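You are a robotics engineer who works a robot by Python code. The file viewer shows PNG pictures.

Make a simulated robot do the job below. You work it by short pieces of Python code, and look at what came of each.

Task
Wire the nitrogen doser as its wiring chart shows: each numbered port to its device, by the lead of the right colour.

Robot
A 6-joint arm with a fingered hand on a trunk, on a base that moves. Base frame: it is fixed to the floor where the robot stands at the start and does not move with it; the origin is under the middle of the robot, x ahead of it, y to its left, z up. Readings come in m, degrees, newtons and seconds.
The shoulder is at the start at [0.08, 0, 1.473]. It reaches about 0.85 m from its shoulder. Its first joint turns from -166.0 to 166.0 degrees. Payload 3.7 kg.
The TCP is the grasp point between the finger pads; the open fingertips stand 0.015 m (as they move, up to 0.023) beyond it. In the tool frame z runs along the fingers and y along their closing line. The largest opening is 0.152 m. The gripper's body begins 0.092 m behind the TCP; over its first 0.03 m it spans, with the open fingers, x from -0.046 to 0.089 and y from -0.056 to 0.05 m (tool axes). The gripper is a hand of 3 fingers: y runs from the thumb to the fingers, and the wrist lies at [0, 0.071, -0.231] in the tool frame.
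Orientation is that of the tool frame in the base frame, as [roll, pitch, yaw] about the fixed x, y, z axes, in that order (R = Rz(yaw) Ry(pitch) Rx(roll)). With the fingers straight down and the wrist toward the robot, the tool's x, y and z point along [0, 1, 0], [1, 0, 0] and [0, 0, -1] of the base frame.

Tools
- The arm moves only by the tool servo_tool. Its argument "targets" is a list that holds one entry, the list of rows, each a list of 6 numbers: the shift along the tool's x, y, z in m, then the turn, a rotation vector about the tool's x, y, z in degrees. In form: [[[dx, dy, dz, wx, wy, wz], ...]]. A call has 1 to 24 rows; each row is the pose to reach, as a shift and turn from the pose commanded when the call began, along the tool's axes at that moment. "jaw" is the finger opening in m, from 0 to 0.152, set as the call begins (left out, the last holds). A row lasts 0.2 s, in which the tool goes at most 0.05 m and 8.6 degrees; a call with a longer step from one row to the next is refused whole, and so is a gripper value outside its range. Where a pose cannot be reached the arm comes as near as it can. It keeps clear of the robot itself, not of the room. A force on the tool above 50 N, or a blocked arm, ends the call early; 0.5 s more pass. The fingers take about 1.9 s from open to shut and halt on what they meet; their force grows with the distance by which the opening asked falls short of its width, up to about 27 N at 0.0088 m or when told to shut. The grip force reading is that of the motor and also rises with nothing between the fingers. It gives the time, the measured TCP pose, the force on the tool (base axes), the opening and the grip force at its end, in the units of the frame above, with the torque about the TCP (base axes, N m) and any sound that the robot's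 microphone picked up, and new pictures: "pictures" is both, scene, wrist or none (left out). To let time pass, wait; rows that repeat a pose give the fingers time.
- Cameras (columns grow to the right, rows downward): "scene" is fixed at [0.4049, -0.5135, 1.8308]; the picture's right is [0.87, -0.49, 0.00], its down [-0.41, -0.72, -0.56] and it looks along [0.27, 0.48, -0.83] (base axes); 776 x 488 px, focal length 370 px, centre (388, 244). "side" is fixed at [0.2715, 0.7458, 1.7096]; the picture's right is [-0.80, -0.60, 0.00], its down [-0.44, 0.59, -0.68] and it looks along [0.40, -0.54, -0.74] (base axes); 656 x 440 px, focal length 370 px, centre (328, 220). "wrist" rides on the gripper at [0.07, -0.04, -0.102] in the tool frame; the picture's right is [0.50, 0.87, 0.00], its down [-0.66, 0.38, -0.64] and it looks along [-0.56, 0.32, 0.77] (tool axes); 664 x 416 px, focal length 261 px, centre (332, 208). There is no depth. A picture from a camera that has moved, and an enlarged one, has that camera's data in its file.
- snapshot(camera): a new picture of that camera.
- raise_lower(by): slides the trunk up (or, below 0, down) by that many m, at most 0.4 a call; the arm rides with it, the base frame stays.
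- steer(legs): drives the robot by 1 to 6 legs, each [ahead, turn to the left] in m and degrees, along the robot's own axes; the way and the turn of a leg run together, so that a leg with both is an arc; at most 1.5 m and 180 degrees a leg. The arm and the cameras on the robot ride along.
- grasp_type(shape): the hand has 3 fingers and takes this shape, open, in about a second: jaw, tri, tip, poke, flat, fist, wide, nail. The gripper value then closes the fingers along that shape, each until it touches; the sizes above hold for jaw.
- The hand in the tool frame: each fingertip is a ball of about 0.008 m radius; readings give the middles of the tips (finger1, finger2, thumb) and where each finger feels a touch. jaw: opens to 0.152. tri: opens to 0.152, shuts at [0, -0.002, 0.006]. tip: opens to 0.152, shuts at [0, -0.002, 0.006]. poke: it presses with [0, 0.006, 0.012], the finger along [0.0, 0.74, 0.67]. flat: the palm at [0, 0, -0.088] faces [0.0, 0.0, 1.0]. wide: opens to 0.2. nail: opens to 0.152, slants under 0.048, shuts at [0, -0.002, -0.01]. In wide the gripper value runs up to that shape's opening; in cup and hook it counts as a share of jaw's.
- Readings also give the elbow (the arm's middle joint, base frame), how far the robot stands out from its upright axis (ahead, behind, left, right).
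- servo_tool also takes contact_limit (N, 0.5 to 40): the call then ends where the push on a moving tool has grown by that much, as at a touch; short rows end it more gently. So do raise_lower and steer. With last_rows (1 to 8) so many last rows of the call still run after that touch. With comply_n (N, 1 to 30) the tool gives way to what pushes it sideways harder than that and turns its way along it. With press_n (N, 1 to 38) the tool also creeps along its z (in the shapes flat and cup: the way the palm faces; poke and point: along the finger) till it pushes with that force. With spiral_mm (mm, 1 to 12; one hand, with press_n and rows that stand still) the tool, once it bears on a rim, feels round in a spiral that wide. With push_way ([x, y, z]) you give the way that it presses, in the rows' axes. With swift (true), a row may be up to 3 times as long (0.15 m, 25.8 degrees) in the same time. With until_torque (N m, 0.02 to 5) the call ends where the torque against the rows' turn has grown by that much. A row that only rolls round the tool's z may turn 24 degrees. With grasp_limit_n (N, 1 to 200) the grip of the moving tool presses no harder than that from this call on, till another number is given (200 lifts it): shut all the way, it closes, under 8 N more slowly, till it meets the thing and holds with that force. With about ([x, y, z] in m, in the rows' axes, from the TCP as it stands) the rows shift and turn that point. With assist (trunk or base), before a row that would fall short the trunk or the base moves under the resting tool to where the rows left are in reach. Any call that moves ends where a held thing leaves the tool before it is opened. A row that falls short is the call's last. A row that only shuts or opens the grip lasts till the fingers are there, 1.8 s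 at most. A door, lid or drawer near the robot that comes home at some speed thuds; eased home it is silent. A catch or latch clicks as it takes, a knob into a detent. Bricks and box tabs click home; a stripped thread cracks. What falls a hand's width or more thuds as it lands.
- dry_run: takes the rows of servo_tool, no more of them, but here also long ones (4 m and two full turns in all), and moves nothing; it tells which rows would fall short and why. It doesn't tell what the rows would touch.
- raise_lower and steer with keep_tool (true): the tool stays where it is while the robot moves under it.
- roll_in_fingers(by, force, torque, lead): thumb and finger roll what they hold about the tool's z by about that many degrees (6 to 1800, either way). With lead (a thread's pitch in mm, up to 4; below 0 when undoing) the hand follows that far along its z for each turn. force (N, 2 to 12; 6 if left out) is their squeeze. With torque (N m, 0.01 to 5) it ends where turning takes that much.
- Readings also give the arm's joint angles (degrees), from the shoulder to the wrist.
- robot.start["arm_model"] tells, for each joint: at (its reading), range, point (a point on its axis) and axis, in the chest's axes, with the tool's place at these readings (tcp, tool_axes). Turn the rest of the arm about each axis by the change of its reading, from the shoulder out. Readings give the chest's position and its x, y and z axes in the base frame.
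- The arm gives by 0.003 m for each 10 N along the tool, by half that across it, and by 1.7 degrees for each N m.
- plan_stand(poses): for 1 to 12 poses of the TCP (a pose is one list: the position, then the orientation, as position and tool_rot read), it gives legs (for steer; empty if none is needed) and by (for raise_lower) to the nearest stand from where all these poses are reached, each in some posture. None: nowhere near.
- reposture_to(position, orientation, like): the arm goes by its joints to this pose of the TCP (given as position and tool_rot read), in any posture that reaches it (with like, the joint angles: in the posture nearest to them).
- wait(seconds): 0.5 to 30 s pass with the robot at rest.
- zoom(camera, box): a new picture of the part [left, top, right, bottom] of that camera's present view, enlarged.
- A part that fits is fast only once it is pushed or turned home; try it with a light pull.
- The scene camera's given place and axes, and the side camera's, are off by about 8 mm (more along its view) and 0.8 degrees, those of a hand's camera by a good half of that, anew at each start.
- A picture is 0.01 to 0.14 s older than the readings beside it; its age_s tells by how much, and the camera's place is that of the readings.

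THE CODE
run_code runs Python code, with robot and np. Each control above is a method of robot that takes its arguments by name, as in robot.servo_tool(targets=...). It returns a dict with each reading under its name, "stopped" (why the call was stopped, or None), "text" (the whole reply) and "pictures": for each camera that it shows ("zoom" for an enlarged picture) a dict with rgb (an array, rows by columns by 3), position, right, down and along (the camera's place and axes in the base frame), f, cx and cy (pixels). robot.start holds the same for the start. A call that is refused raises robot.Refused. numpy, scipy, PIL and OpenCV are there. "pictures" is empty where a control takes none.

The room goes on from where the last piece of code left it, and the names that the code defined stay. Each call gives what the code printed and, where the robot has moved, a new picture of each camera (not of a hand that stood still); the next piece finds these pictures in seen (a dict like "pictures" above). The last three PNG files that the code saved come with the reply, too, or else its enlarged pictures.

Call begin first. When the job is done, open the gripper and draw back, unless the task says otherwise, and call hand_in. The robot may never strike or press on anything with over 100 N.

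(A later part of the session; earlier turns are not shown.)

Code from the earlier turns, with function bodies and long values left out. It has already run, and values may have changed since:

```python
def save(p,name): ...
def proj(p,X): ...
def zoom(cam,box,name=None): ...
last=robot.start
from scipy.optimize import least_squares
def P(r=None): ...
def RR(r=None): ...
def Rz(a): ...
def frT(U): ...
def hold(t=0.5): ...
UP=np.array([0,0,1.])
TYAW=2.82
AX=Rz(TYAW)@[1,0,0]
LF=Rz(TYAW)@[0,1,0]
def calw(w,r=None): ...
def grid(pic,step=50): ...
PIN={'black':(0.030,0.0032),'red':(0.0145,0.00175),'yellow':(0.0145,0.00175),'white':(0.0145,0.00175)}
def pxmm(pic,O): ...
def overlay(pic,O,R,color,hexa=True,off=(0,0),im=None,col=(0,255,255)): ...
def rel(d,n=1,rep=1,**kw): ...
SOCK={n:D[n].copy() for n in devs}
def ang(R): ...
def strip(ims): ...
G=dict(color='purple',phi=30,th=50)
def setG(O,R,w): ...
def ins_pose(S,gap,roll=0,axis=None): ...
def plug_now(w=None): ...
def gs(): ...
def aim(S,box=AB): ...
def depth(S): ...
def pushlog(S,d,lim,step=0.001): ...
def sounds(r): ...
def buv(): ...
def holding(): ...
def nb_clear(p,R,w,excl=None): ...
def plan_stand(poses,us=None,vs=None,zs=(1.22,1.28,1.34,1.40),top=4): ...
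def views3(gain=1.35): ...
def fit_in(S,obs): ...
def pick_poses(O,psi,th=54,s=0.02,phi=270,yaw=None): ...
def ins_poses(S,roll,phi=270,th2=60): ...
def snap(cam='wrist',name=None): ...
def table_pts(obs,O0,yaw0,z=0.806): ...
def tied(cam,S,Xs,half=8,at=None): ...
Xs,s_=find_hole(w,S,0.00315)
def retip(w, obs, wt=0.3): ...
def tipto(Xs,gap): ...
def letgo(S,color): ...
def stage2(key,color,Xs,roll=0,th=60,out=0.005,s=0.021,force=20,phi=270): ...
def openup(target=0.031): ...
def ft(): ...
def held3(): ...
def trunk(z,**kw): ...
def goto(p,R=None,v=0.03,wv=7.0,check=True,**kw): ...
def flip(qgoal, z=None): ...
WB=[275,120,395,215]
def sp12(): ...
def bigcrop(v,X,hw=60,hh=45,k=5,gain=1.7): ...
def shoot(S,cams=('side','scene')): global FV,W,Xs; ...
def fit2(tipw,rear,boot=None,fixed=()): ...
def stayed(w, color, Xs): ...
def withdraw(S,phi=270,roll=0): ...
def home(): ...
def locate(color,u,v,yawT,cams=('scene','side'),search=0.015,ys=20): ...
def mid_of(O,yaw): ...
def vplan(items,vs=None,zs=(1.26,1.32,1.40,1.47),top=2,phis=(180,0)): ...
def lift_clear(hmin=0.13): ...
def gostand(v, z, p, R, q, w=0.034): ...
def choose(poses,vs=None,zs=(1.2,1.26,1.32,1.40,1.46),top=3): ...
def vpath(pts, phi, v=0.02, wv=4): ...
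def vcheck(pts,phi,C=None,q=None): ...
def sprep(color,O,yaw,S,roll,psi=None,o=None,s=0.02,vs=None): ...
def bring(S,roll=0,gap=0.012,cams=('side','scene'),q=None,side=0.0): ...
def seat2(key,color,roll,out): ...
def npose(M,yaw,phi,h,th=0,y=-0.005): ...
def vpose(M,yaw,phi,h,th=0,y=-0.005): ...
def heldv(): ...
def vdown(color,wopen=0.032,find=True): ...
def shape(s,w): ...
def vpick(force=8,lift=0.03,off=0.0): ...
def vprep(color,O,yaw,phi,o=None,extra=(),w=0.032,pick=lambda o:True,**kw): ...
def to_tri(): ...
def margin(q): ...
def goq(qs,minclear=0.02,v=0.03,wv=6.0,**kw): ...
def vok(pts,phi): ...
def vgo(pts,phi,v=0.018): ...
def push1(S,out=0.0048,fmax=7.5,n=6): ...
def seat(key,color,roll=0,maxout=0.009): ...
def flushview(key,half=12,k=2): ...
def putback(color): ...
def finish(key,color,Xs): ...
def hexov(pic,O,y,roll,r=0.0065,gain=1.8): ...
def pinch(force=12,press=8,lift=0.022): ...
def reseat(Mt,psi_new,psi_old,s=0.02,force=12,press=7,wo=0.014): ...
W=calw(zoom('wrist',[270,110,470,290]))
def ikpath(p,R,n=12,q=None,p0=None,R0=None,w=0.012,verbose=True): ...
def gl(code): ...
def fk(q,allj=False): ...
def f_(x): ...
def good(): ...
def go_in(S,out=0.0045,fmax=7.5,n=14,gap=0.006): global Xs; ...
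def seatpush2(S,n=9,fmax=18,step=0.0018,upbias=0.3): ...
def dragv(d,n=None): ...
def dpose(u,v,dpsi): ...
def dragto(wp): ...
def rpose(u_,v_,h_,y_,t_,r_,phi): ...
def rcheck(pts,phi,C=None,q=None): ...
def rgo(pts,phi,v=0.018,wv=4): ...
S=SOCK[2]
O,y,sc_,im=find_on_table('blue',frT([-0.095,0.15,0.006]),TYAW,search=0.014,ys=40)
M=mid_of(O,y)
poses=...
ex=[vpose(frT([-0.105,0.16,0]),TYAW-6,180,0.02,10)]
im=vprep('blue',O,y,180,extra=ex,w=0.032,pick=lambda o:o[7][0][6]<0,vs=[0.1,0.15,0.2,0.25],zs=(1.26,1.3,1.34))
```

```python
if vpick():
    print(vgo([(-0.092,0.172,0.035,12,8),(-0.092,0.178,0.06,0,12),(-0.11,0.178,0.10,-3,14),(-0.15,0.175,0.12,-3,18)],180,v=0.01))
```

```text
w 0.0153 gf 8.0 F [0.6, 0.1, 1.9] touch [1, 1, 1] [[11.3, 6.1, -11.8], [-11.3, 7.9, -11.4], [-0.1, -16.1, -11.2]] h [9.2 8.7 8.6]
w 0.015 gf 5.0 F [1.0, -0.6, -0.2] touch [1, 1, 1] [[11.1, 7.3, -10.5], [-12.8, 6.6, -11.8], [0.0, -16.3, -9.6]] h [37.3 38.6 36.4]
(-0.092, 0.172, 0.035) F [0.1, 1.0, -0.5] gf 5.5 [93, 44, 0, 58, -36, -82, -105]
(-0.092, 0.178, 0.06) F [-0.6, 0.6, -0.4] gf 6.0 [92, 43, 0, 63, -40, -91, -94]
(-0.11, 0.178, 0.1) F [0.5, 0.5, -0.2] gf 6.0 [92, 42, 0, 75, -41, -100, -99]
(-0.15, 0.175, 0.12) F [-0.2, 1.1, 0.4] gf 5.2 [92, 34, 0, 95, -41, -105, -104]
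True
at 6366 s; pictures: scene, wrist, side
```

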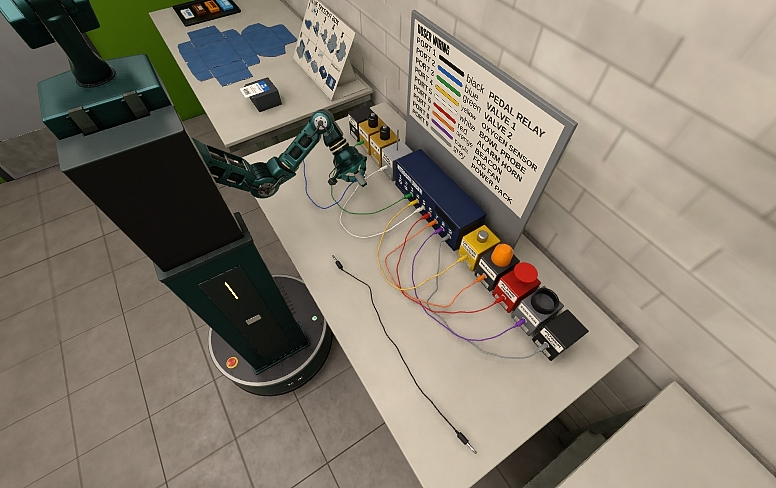

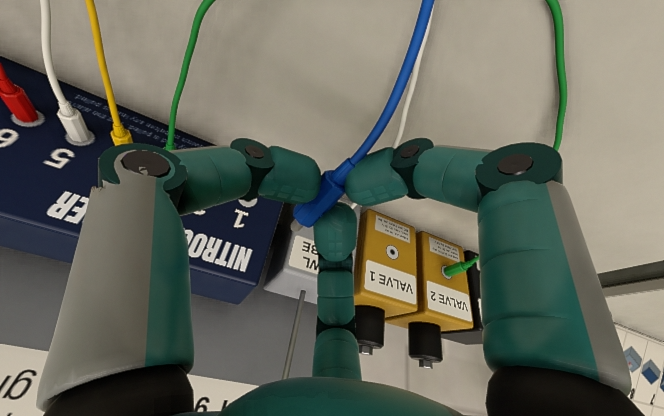

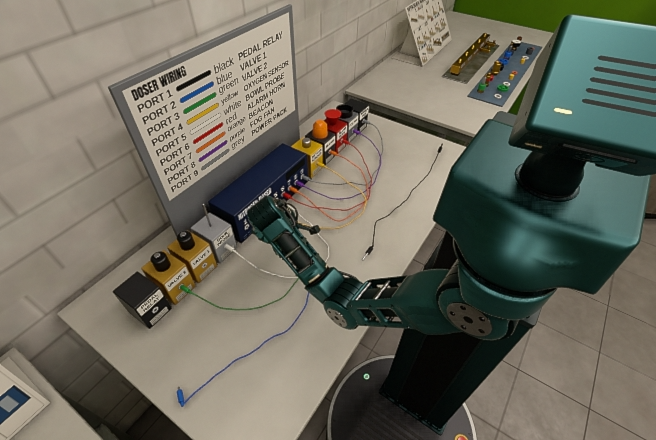

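```python
if vgo([(-0.21,0.17,0.115,-3,18),(-0.19,0.163,0.07,-2,14),(-0.145,0.16,0.04,0,12),(-0.108,0.158,0.022,0,12)],180,v=0.011):
    O,y,im=vdown('blue');save(im,'t.png')
```

```text
(-0.21, 0.17, 0.115) F [0.0, -0.1, -0.5] gf 6.3 [94, 25, 0, 110, -42, -109, -109]
(-0.19, 0.163, 0.07) F [-0.1, 0.8, 0.4] gf 6.1 [94, 26, 0, 98, -40, -103, -105]
(-0.145, 0.16, 0.04) F [-0.4, -0.1, 0.5] gf 6.2 [94, 32, 0, 79, -39, -94, -100]
(-0.108, 0.158, 0.022) F [-0.2, -0.8, -0.3] gf 6.6 [94, 40, 0, 61, -39, -86, -94]
down [ 8.4 13.  10.2] True
grip w 0.0309 gf 0.1 sep 41.7 touch None F [1.1, 0.7, 0.6] 
blue [-0.084  0.155  0.006] -3.6 0.5
at 6379 s; pictures: scene, wrist, side, t.png
```

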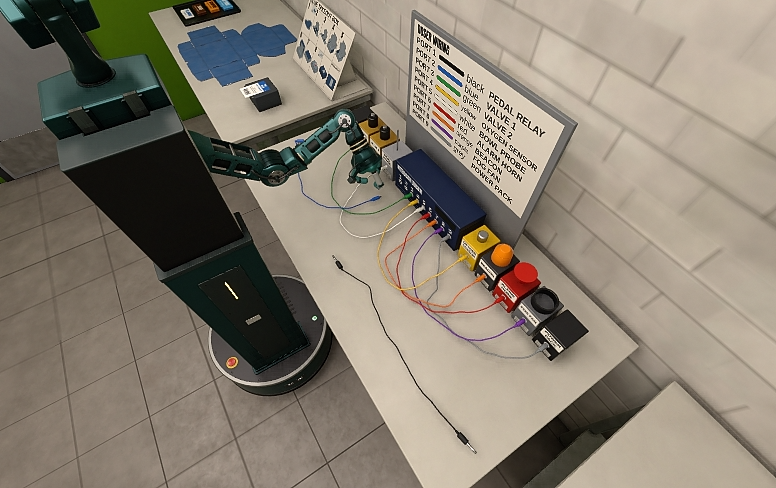

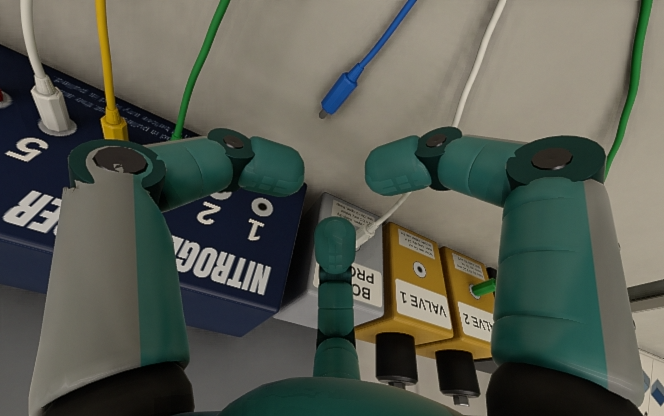

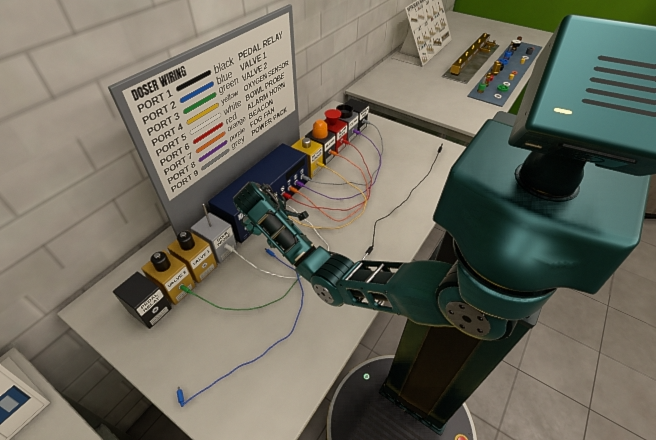

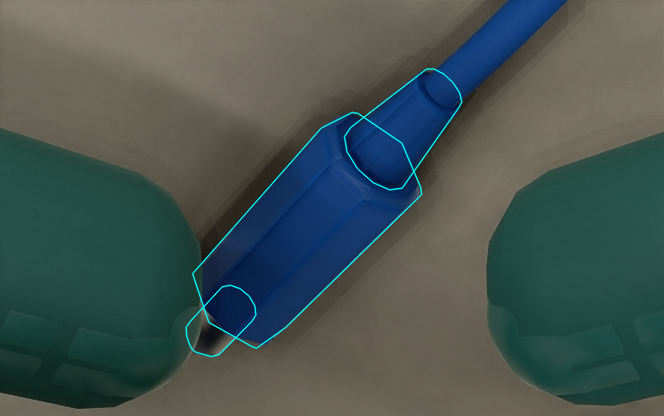

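```python
S=SOCK[2];to_tri();im=sprep('blue',O,y,S,-37,psi=y+2,s=0.021,vs=[-0.15,-0.2]);save(im,'t.png');print(buv(),last['chest position'])
if pinch(): print(bring(S,-18,cams=('side','scene'),side=0.008))
```

```text
(np.float64(23.2), np.float64(-0.661), -0.15, 1.26, 24, 0.0405, 0.0004) [  52.   19.   81.  -85.  -41. -100.] [  60.   30.   48. -131.  -29.  -86.]
(np.float64(22.4), np.float64(-0.661), -0.2, 1.2, 24, 0.0405, 0.0004) [  47.   26.   82.  -78.  -48. -112.] [  55.   33.   57. -108.  -29. -111.]
(np.float64(14.7), np.float64(-0.661), -0.15, 1.2, 16, 0.0384, 0.0004) [  52.   21.   91.  -72.  -44. -118.] [  60.   27.   67. -102.  -22. -118.]
base [-0.671 -0.152 88.38 ] 
wrist fit: moved(a,l) [0.9 1.3] yaw -2.8 score 0.41
[52.0, 21.4, 0.0, 65.8, -99.2, -41.1, -81.0]
[-0.6711 -0.1521 88.38  ] [0.2724, -0.0483, 1.2611]
w 0.0164 gf 0.1 F [-0.5, -0.8, 6.0] touch [1, 1, 0] [[14.6, 7.9, 6.3], [-13.5, 7.7, 5.5], [-0.1, -17.8, 6.3]] h [ 9.9 10.5 30.9]
w 0.0085 gf 12.1 F [1.8, -0.7, 7.9] touch [1, 1, 1] [[11.7, 6.7, 5.4], [-10.9, 6.2, 5.6], [0.2, -3.6, 3.5]] h [ 8.8  9.1 18.3]
w 0.0068 gf 11.8 F [0.1, -1.3, 0.1] touch [1, 1, 0] [[9.4, 4.4, 4.7], [-10.9, 6.2, 5.6], [-0.4, -1.9, 2.0]] h [27.4 25.4 34.1]
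grip w 0.0069 gf 12.2 sep 20.4 touch [1, 1, 0] F [0.2, 0.5, -0.5] 
grip w 0.0069 gf 11.7 sep 20.4 touch [1, 1, 0] F [-0.5, -0.7, -0.4] 
wrist hole 0.97 [ 0.  -0.2  1. ]
side hole score 0.98 [ 0.  -0.2  1.1]
scene hole score 0.98 [0. 0. 1.]
nominal tip px [[274.0, 124.0], [420.0, 286.0], [210.0, 261.0]]
True
at 6411 s; pictures: scene, wrist, side, v0.png, v1.png, v2.png
```

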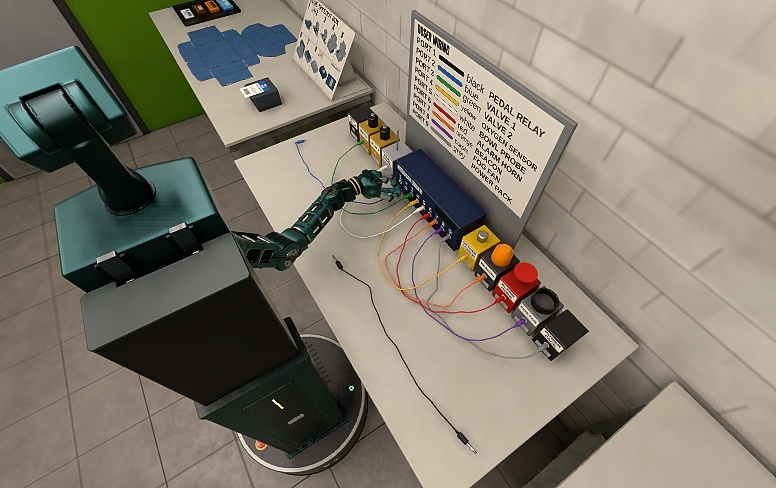

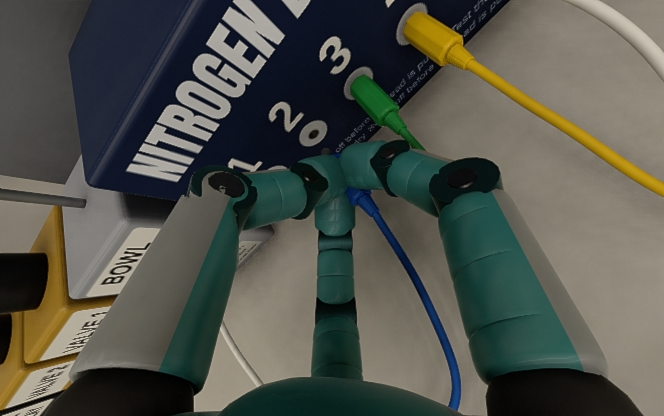

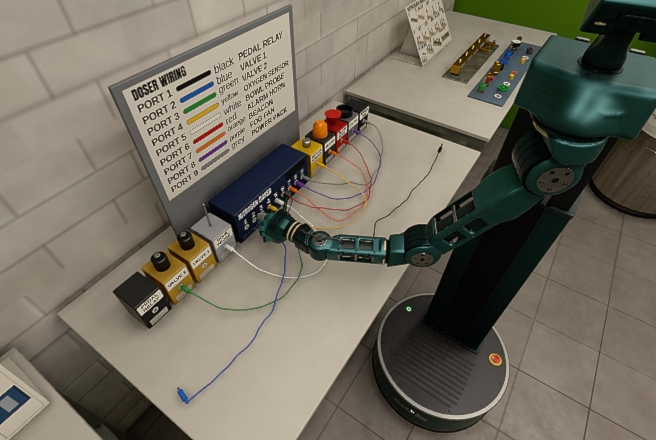

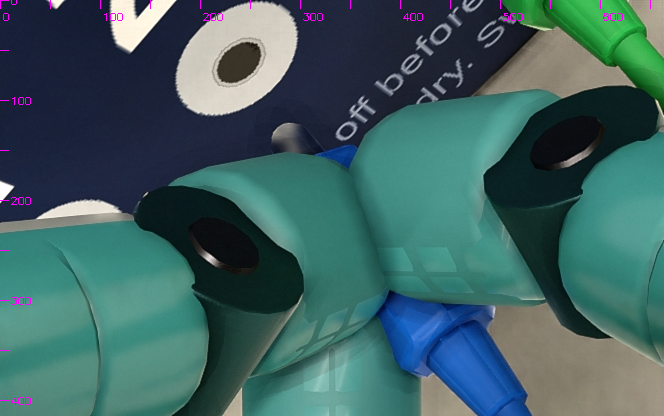

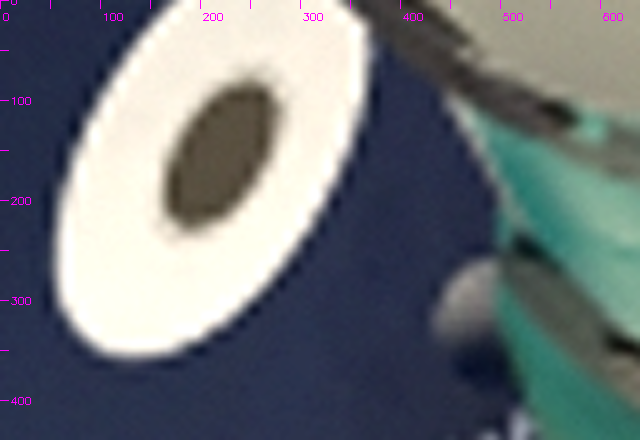

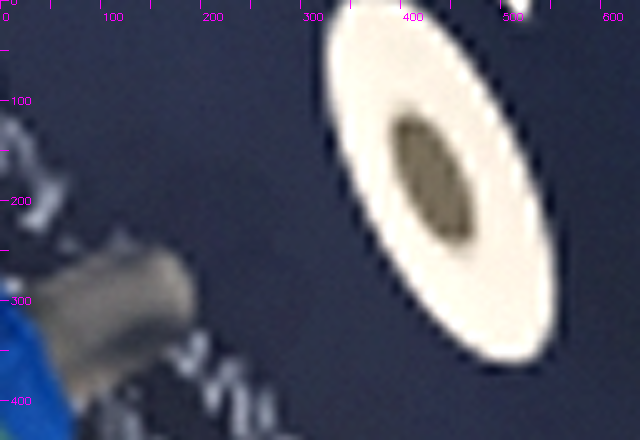

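```python
ov=fit2((286,134),(447,335),(507,412),fixed=[(0,468,303),(1,173,289)])
O_,R_=plug_now(W); save(strip([np.clip(ov*1.4,0,255).astype(np.uint8),overlay(FV[0],O_,R_,'blue'),overlay(FV[1],O_,R_,'blue')]),'t.png')
```

```text
res [-0.1 -0.4  0.8  1.1 -0.2 -0.7 -0.7  0.7  0.9  0.3  0.2 -1.7  0.7] yaw,pitch [ 5.1 -3.5] lat,up,skew,s [  1.1   4.2   2.1 -18.6]
at 6411 s; pictures: t.png
```

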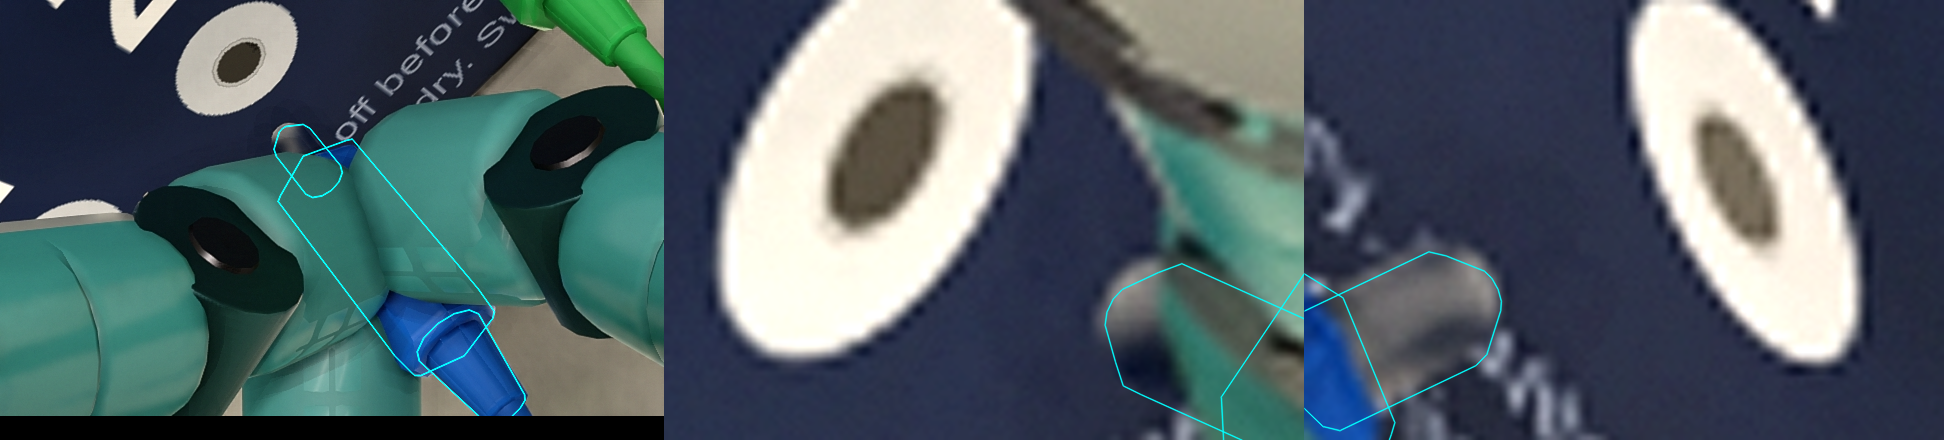

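```python
def near(S,gap=0.006,stop=0.002):
    global Xs
    Lp=PIN[G['color']][0]
    goto(*ins_pose(Xs,gap,G['roll']),v=0.004,wv=1.5);hold();gs()
    for k in range(6):
        e,g,s_,im0=aim(S)
        if s_<0.8: break
        O,R=plug_now();Xs=O+R[:,0]*Lp+e+g*AX
        if np.linalg.norm(e)<0.0004 or k==5: break
        rel(e*0.7+AX*(g-gap)*0.5,n=2,rep=2);hold()
    rel((0.6*e if s_>=0.8 else 0*e)+AX*(g-stop),n=3,rep=2,contact_limit=3);hold();gs();return views3(S)
def views3(S):
    O,R=plug_now();tip=O+R[:,0]*PIN[G['color']][0];print('tip-hole (a,l,u)',((tip-Xs)@Rz(TYAW)*1000).round(2))
    w=calw(zoom('wrist',WB));fv=[bigcrop(tied(c,S,Xs),Xs-AX*0.003,hw=64,hh=44) for c in ('side','scene')]
    return strip([np.clip(overlay(w,*plug_now(w),G['color'])*1.4,0,255).astype(np.uint8)]+[overlay(v,O,R,G['color']) for v in fv])
save(near(S,stop=0.0035),'t.png')
```

```text
grip w 0.0069 gf 12.2 sep 20.4 touch [1, 1, 0] F [-0.4, 1.2, -0.2] 
aim: hole score 0.96 seen-nominal [-0.  -0.5  0.1] gap 7.0 err(l,up) [-0.17  0.49] axis [ 2.7 -0.3]
aim: hole score 0.96 seen-nominal [0.  0.3 0.5] gap 6.1 err(l,up) [-0.37  0.22] axis [ 2.7 -0.3]
aim: hole score 0.96 seen-nominal [0.  0.3 0.5] gap 6.1 err(l,up) [-0.32  0.27] axis [ 2.7 -0.3]
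aim: hole score 0.95 seen-nominal [-0.  -0.9  1.1] gap 6.2 err(l,up) [ 0.38 -0.2 ] axis [ 2.7 -0.3]
aim: hole score 0.96 seen-nominal [-0.  -1.   0.6] gap 5.4 err(l,up) [-0.42  0.48] axis [ 2.7 -0.3]
aim: hole score 0.96 seen-nominal [-0.  -0.9  1.2] gap 6.3 err(l,up) [-0.18  1.02] axis [ 2.7 -0.4]
grip w 0.0059 gf 12.1 sep 19.8 touch [1, 1, 1] F [0.2, -0.4, 0.2] 
tip-hole (a,l,u) [-2.7  -0.6   0.08]
side hole score 0.93 [-0.1 -1.3  2.2]
scene hole score 0.93 [-0.1 -1.1  2. ]
at 6423 s; pictures: scene, wrist, side, t.png
```

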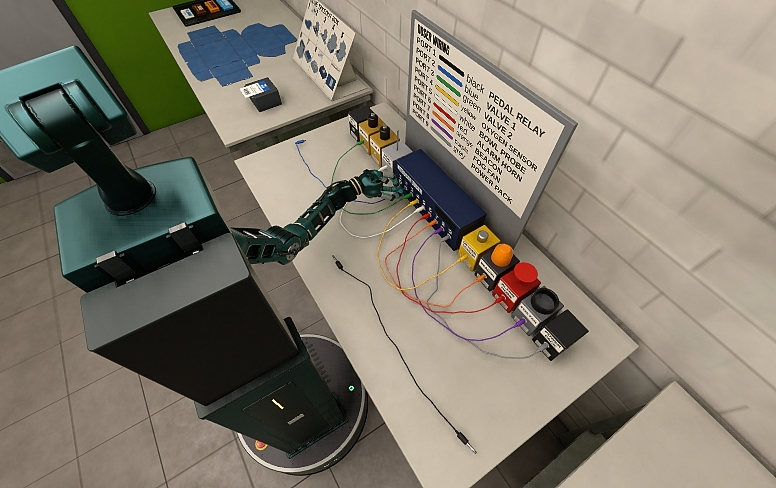

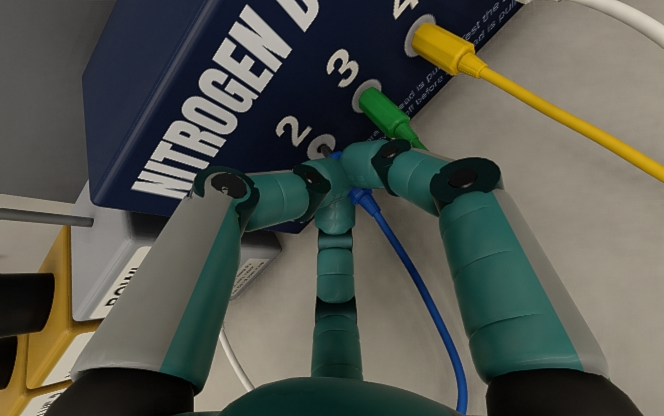

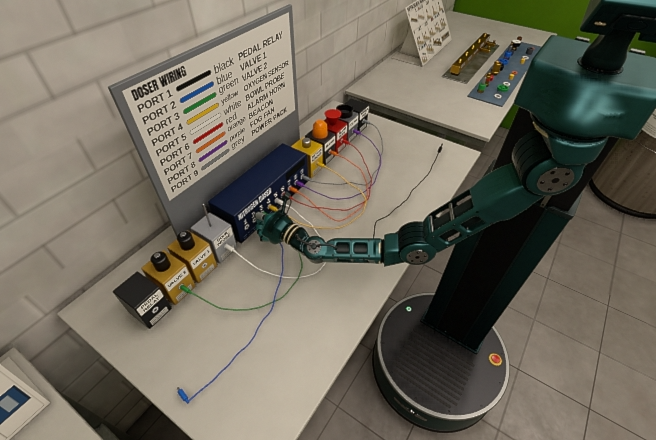

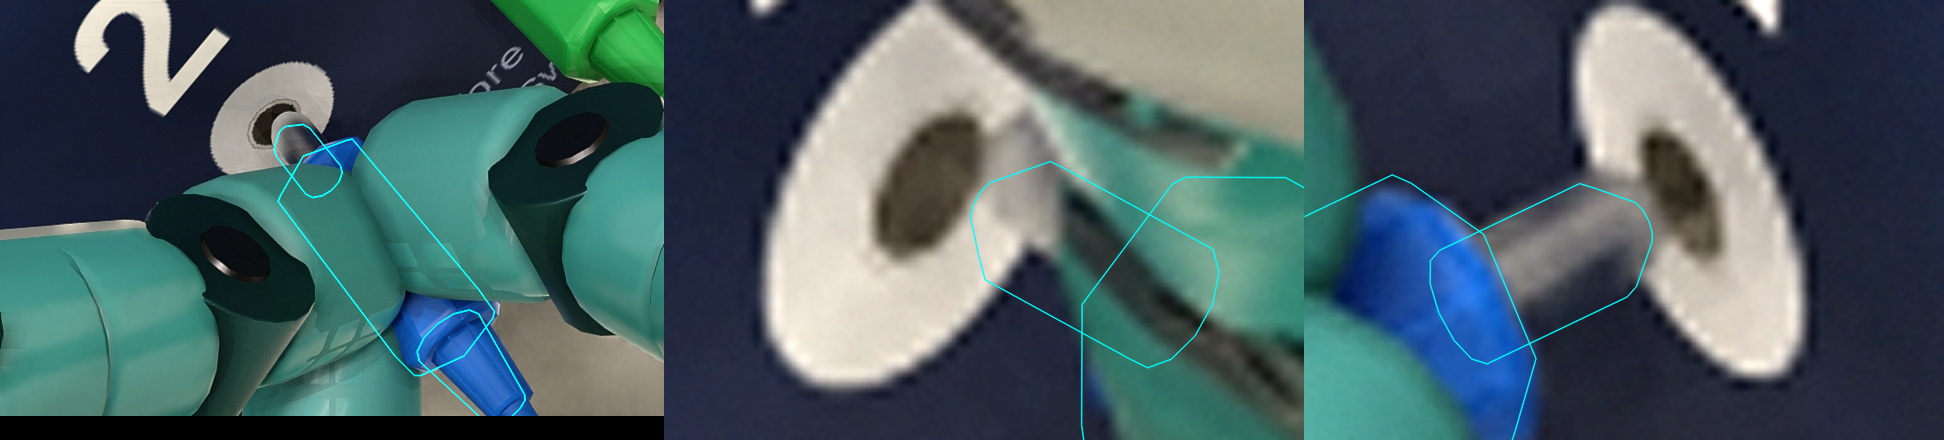

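```python
def shoot2(S,cams=('side','scene')):
    global W,FV
    W=calw(zoom('wrist',WB));FV=[bigcrop(tied(c,S,Xs),Xs-AX*0.003,hw=64,hh=44) for c in cams]
    save(grid(np.clip(W['rgb']*1.5,0,255).astype(np.uint8)),'v0.png')
    for i,v_ in enumerate(FV): save(grid(v_['rgb'].copy()),'v%d.png'%(i+1))
    print('hole px',[proj(v_,Xs).round().tolist() for v_ in [W]+FV])
shoot2(S);gs()
```

```text
side hole score 0.93 [-0.1 -1.3  2.2]
scene hole score 0.93 [-0.1 -1.1  2. ]
hole px [[272.0, 125.0], [264.0, 187.0], [377.0, 192.0]]
grip w 0.0059 gf 12.1 sep 19.8 touch [1, 1, 1] F [0.2, -0.4, 0.2]
at 6423 s; pictures: v0.png, v1.png, v2.png
```

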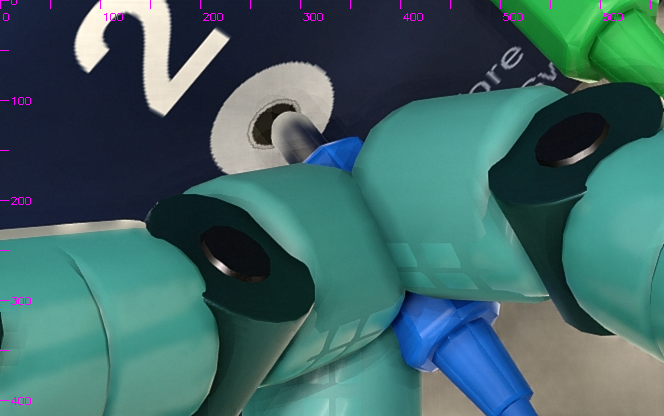

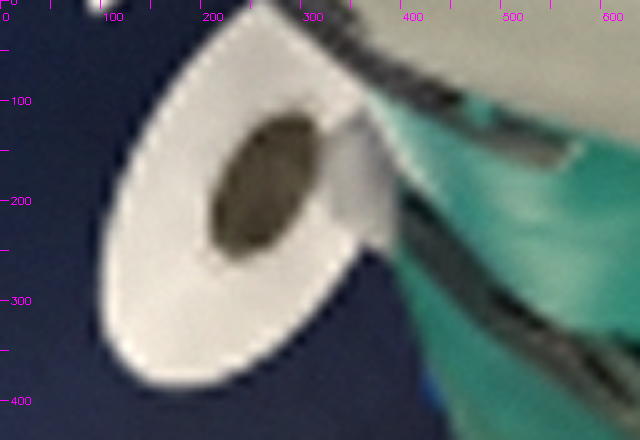

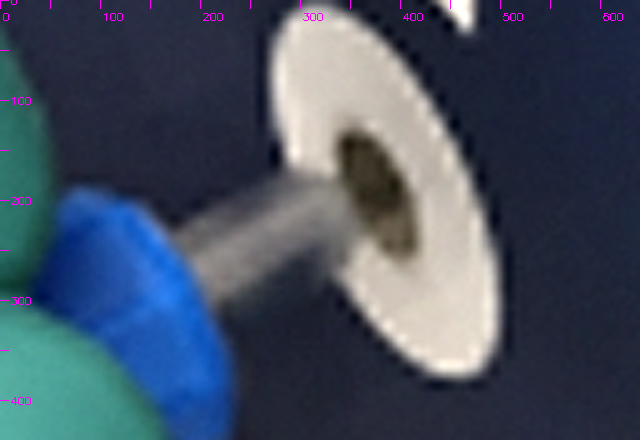

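```python
ov=fit2((285,122),(452,331),(512,411),fixed=[(0,355,168),(1,336,217)])
O_,R_=plug_now(W);save(strip([np.clip(ov*1.4,0,255).astype(np.uint8),overlay(FV[0],O_,R_,'blue'),overlay(FV[1],O_,R_,'blue')]),'t.png')
O_,R_=plug_now();print(((O_+R_[:,0]*0.0095-Xs)@Rz(TYAW)*1000).round(2),ang(R_))
```

```text
res [ 0.2  0.3  0.9  1.3  0.1 -0.9 -1.4 -0.4  1.8  0.3 -0.3 -2.7 -0.1] yaw,pitch [2.  2.3] lat,up,skew,s [  0.7   3.7  -0.4 -19.2]
[-2.71 -1.73  1.47] (np.float64(1.9544614181384234), np.float64(2.3364560182413214))
at 6423 s; pictures: t.png
```

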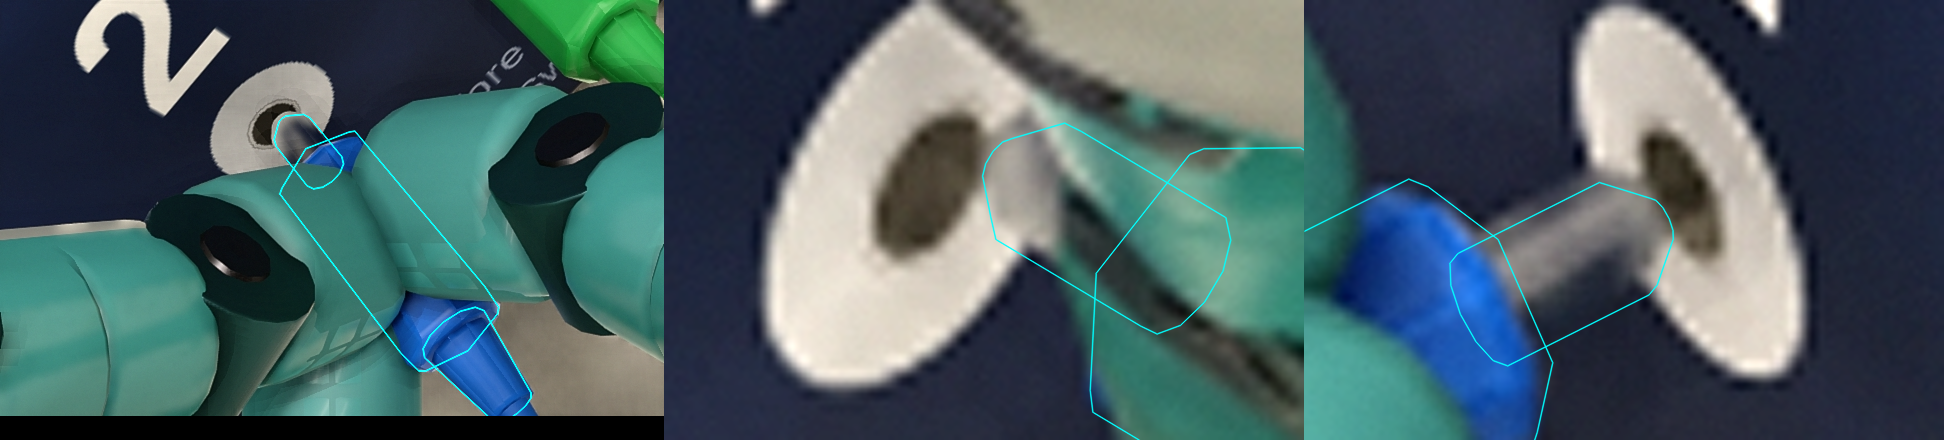

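```python
def tri3(*pts):
    vs_=[W]+FV;obs=[(v_,p) for v_,p in zip(vs_,pts) if p is not None]
    s=least_squares(lambda x:np.concatenate([(proj(v_,Xs+Rz(TYAW)@x/1000)-p)/pxmm(v_,Xs) for v_,p in obs]),np.zeros(3));print('tip-hole (a,l,u)',s.x.round(2),'res',s.fun.round(2));return s.x
d=tri3((285,122),(355,168),(336,217))
rel(-(LF*d[1]+UP*d[2])/1000,n=2,rep=3);hold();gs();shoot2(S)
```

```text
tip-hole (a,l,u) [-3.39 -1.84  1.99] res [ 0.09  0.39 -0.07 -0.3   0.15  0.03]
grip w 0.0066 gf 11.5 sep 19.8 touch [1, 1, 1] F [0.4, 0.0, 0.2] 
side hole score 0.74 [-0.1 -1.1  2.1]
scene hole score 0.97 [-0.1 -1.1  2. ]
hole px [[267.0, 104.0], [262.0, 187.0], [377.0, 192.0]]
at 6426 s; pictures: scene, wrist, side, v0.png, v1.png, v2.png
```

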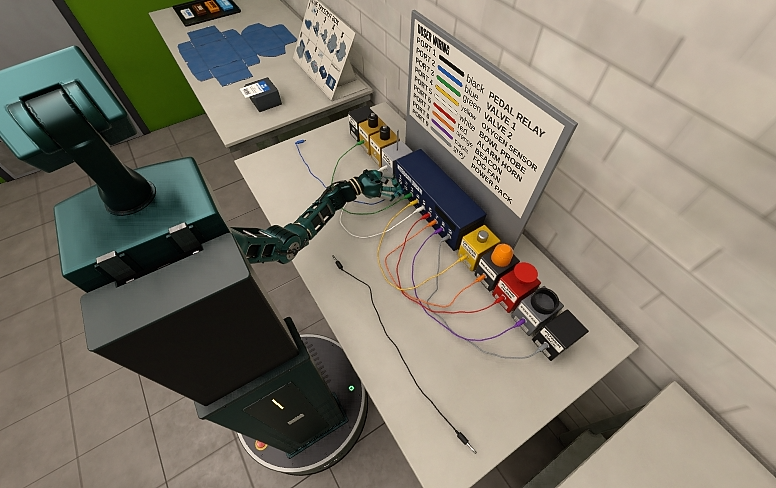

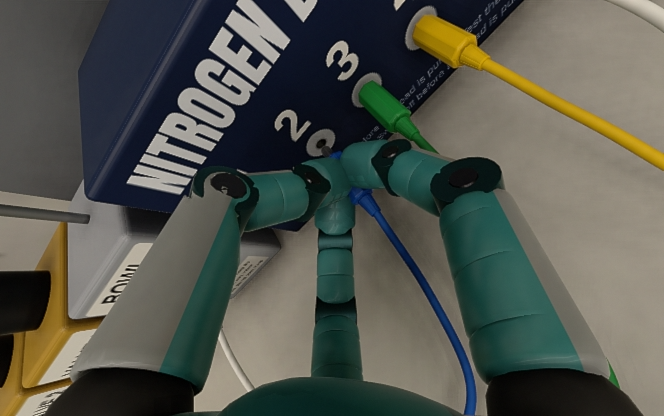

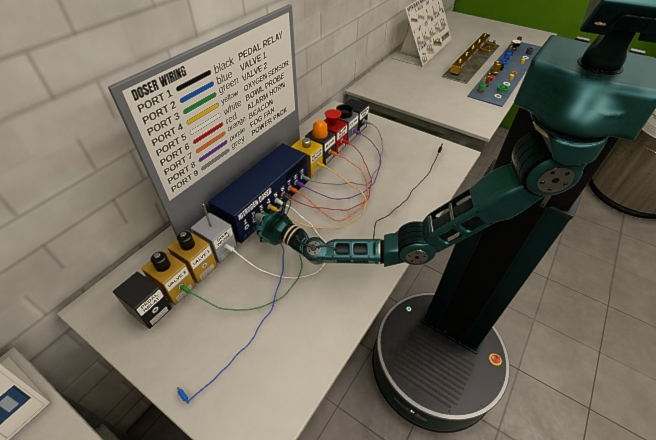

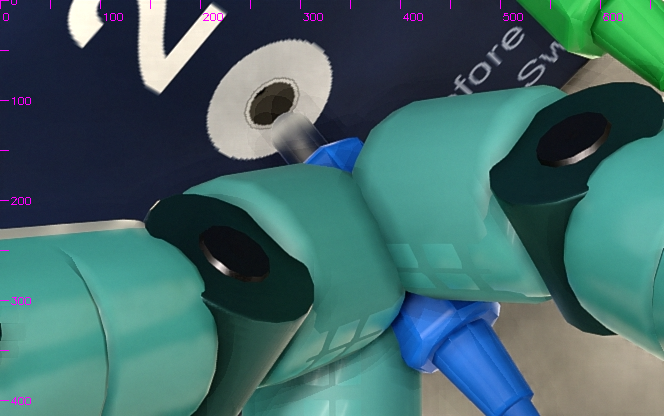

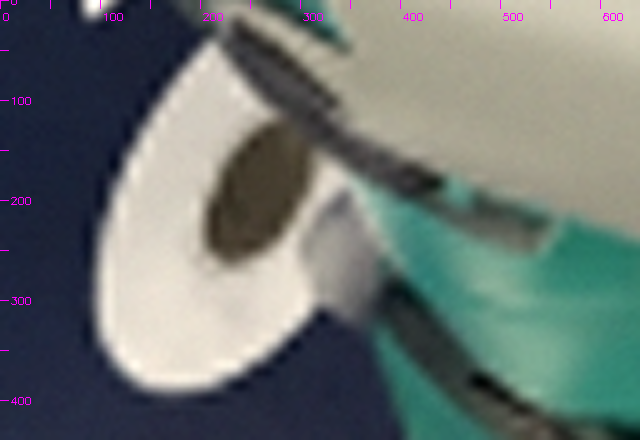

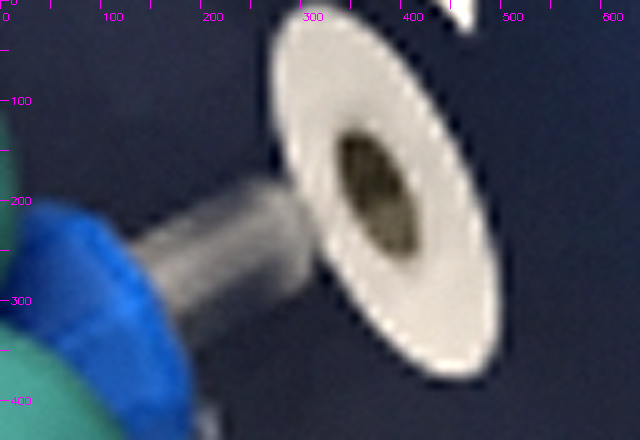

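```python
d=tri3((280,123),(332,238),(295,232))
O_,R_=plug_now();setG(Xs+Rz(TYAW)@d/1000-R_[:,0]*0.0095,R_,dict(p=P(),R=RR()))
if np.hypot(d[1],d[2])<0.7:
    rel(-(LF*d[1]+UP*d[2])/1000*0.7+AX*(-d[0]/1000-0.001),n=3,rep=1,contact_limit=3)
    for i in range(6):
        r=pushlog(Xs,0.001,3)
        if -depth(Xs)<0.0045 or np.array(r['contact_force'])@AX<-2: break
    gs();save(views3(S),'t.png')
```

```text
tip-hole (a,l,u) [-3.96  0.26 -0.16] res [ 0.21  0.31  0.08 -0.09  0.26 -0.25]
front-to-face 10.8 F(a,l,u) [ 0.2 -0.2  0. ] w 0.0062 12.5 {} 
front-to-face 9.0 F(a,l,u) [-1.5  0.7 -0.4] w 0.0063 12.2 {} 
front-to-face 8.6 F(a,l,u) [-1.9  0.5 -1.2] w 0.0063 12.6 {} 
front-to-face 7.7 F(a,l,u) [-3.1  0.8 -1.1] w 0.0063 12.2 {} 
grip w 0.0063 gf 12.2 sep 19.8 touch [1, 1, 1] F [-3.1, 0.6, -1.1] 
tip-hole (a,l,u) [ 1.79  0.02 -1.  ]
side hole score 0.41 [-0.1  2.   5.9]
scene hole score 0.76 [-0.1 -0.6  1.4]
at 6430 s; pictures: scene, wrist, side, t.png
```

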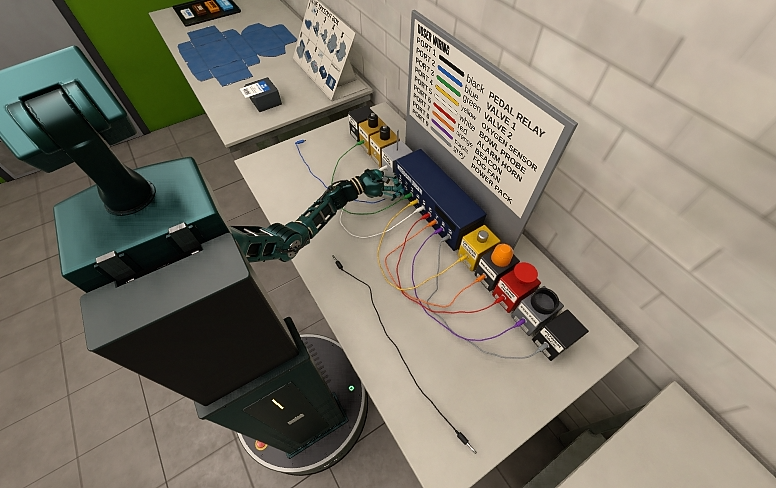

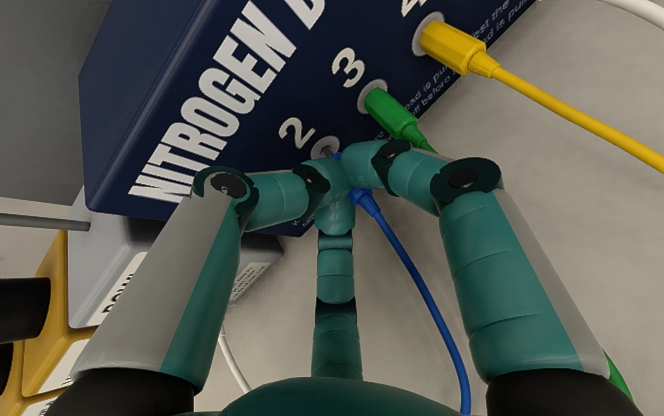

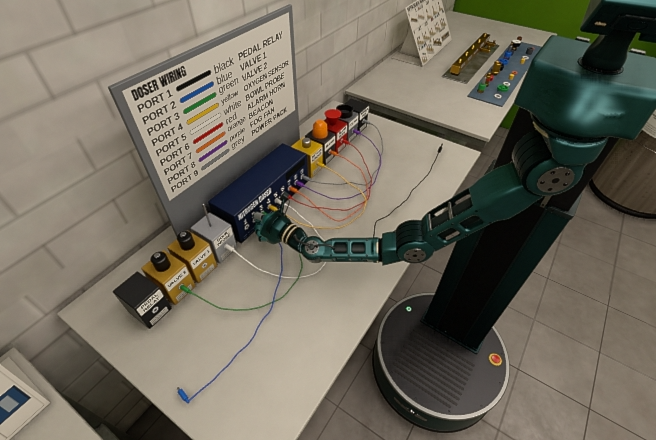

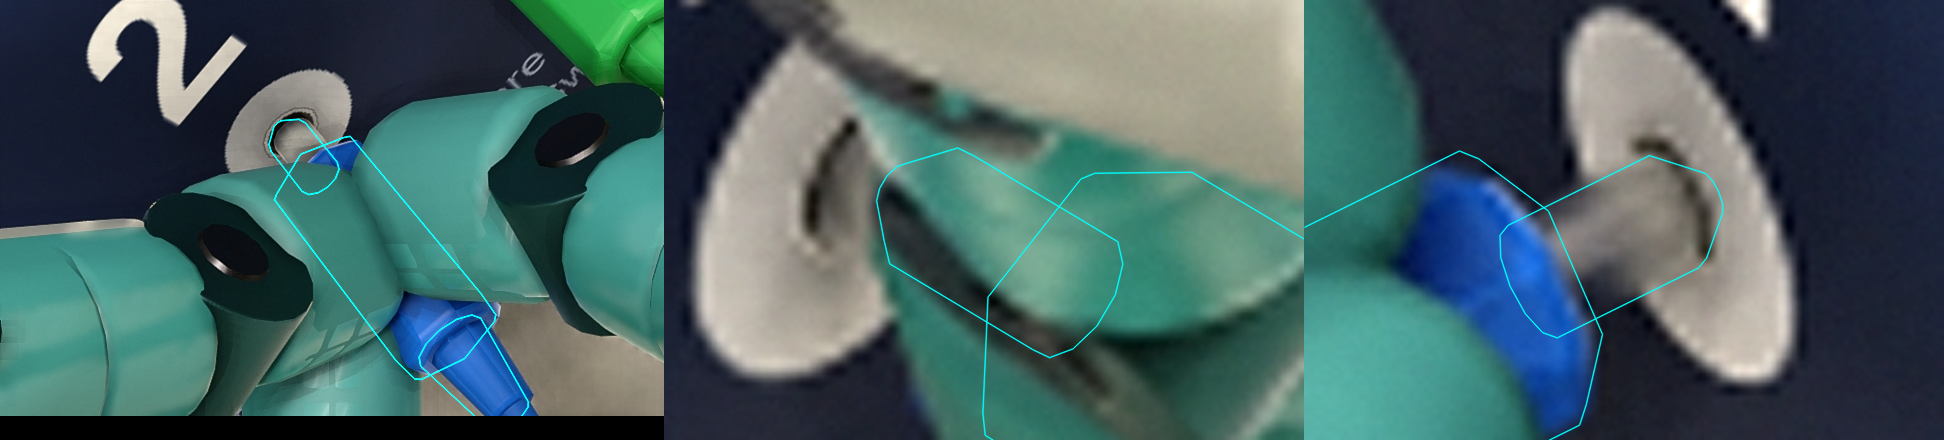

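```python
def ease_in(out=0.0043,fmax=6,n=10,step=0.0009):
    for i in range(n):
        F=np.array(last['contact_force'])@Rz(TYAW)
        corr=LF*np.clip(F[1]*0.0003,-0.0005,0.0005)*(abs(F[1])>0.8)+UP*np.clip(F[2]*0.0003,-0.0005,0.0005)*(abs(F[2])>0.8)
        r=rel(AX*step+corr,n=1,rep=3,contact_limit=4);F=np.array(r['contact_force'])@Rz(TYAW)
        print('front-to-face %.1f'%(-depth(Xs)*1000),F.round(1),r['gripper_width'],round(sp12(),1),[int(x is not None) for x in r['touch']] if r.get('touch') else None,sounds(r),(r['stopped'] or '')[:50])
        if -depth(Xs)<out or F[0]<-fmax or 'left the tool' in (r['stopped'] or ''): break
ease_in();save(views3(S),'t.png')
```

```text
front-to-face 6.8 [-4.  -0.8 -1.9] 0.0061 19.8 [1, 1, 1] [] 
front-to-face 6.5 [-4.5  0.3 -0.8] 0.0061 19.8 [1, 1, 1] [] 
front-to-face 5.8 [-6.7  1.4 -0.6] 0.0066 19.8 [1, 1, 1] [] 
tip-hole (a,l,u) [ 3.68 -0.55  0.34]
side hole score 0.46 [-0.1 -0.4  4.7]
scene hole score 0.72 [-0.1 -0.6  1.5]
at 6434 s; pictures: scene, wrist, side, t.png
```

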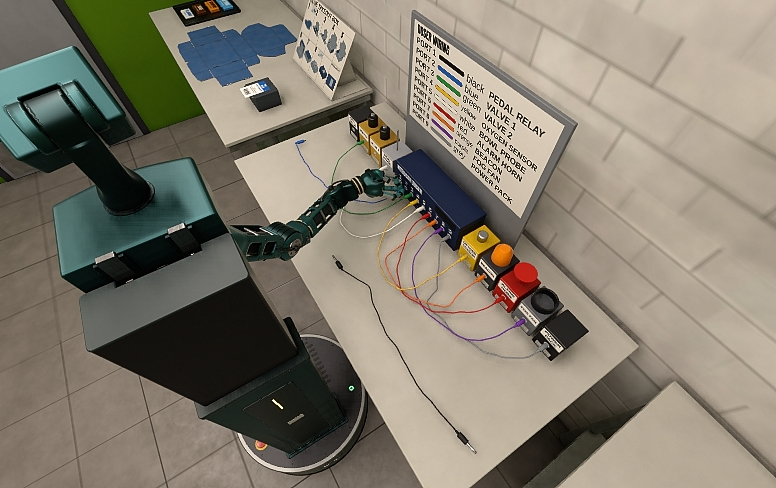

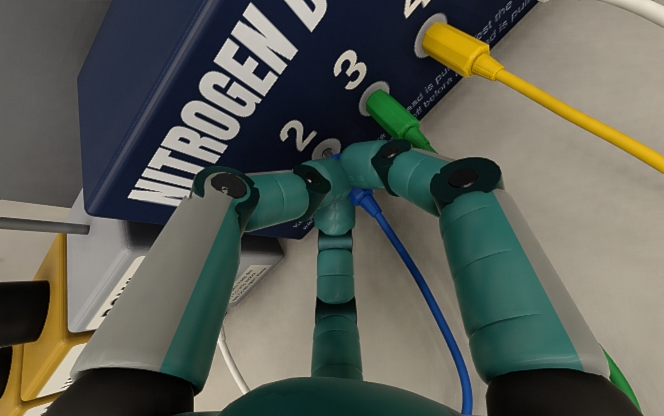

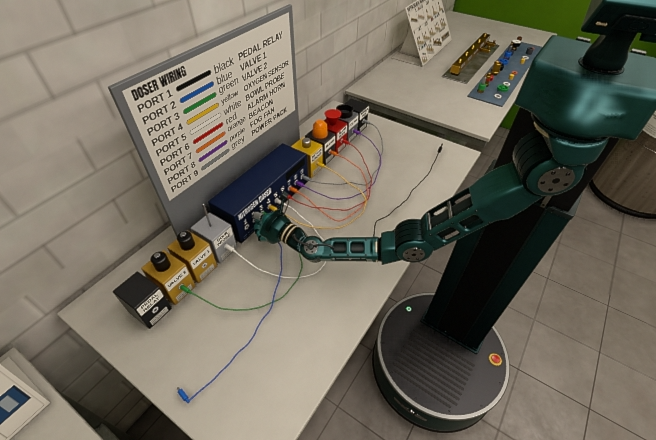

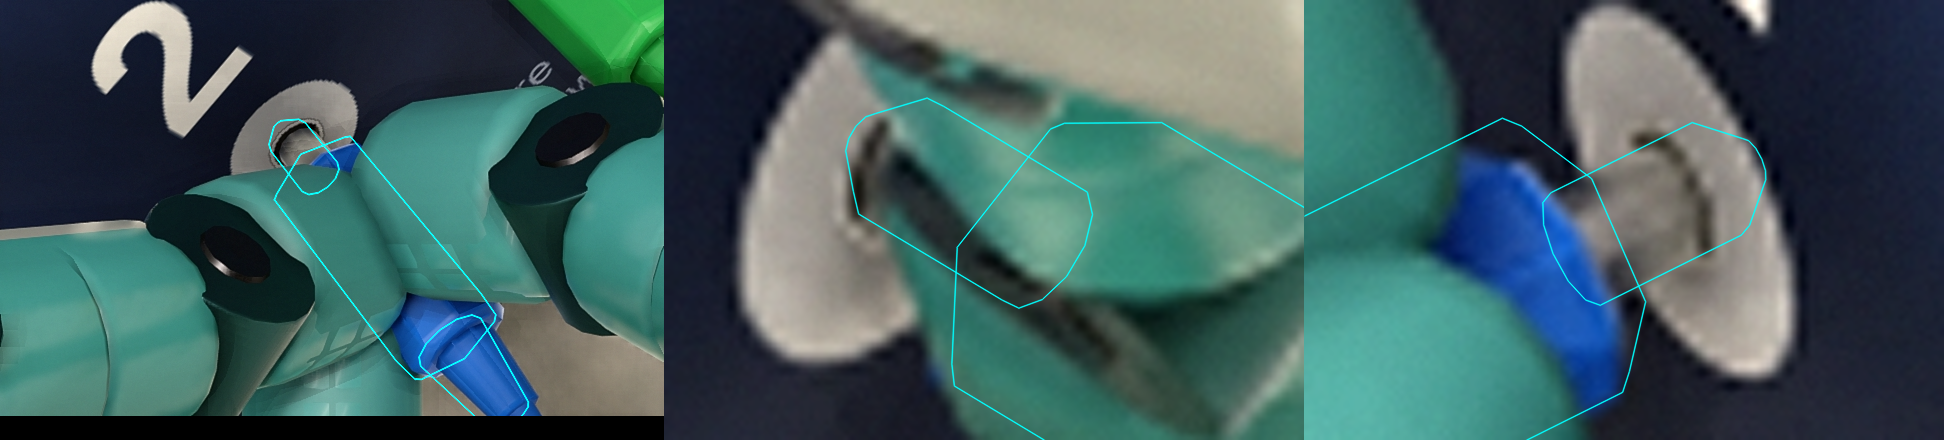

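```python
ease_in(out=0.0035,fmax=8.3,n=4);save(views3(S),'t.png')
```

```text
front-to-face 5.6 [-7.8 -1.1 -1.2] 0.0069 19.8 [1, 1, 1] [] 
front-to-face 5.5 [-8. -0.  0.] 0.0068 19.8 [1, 1, 1] [] 
front-to-face 5.6 [-8.2  0.   1.4] 0.0063 19.8 [1, 1, 1] [] 
front-to-face 5.1 [-8.1  0.1  0.8] 0.0061 19.8 [1, 1, 1] [] 
tip-hole (a,l,u) [4.36 0.59 0.29]
side hole score 0.52 [-0.1 -1.4  2.5]
scene hole score 0.66 [-0.1 -0.6  1.5]
at 6439 s; pictures: scene, wrist, side, t.png
```

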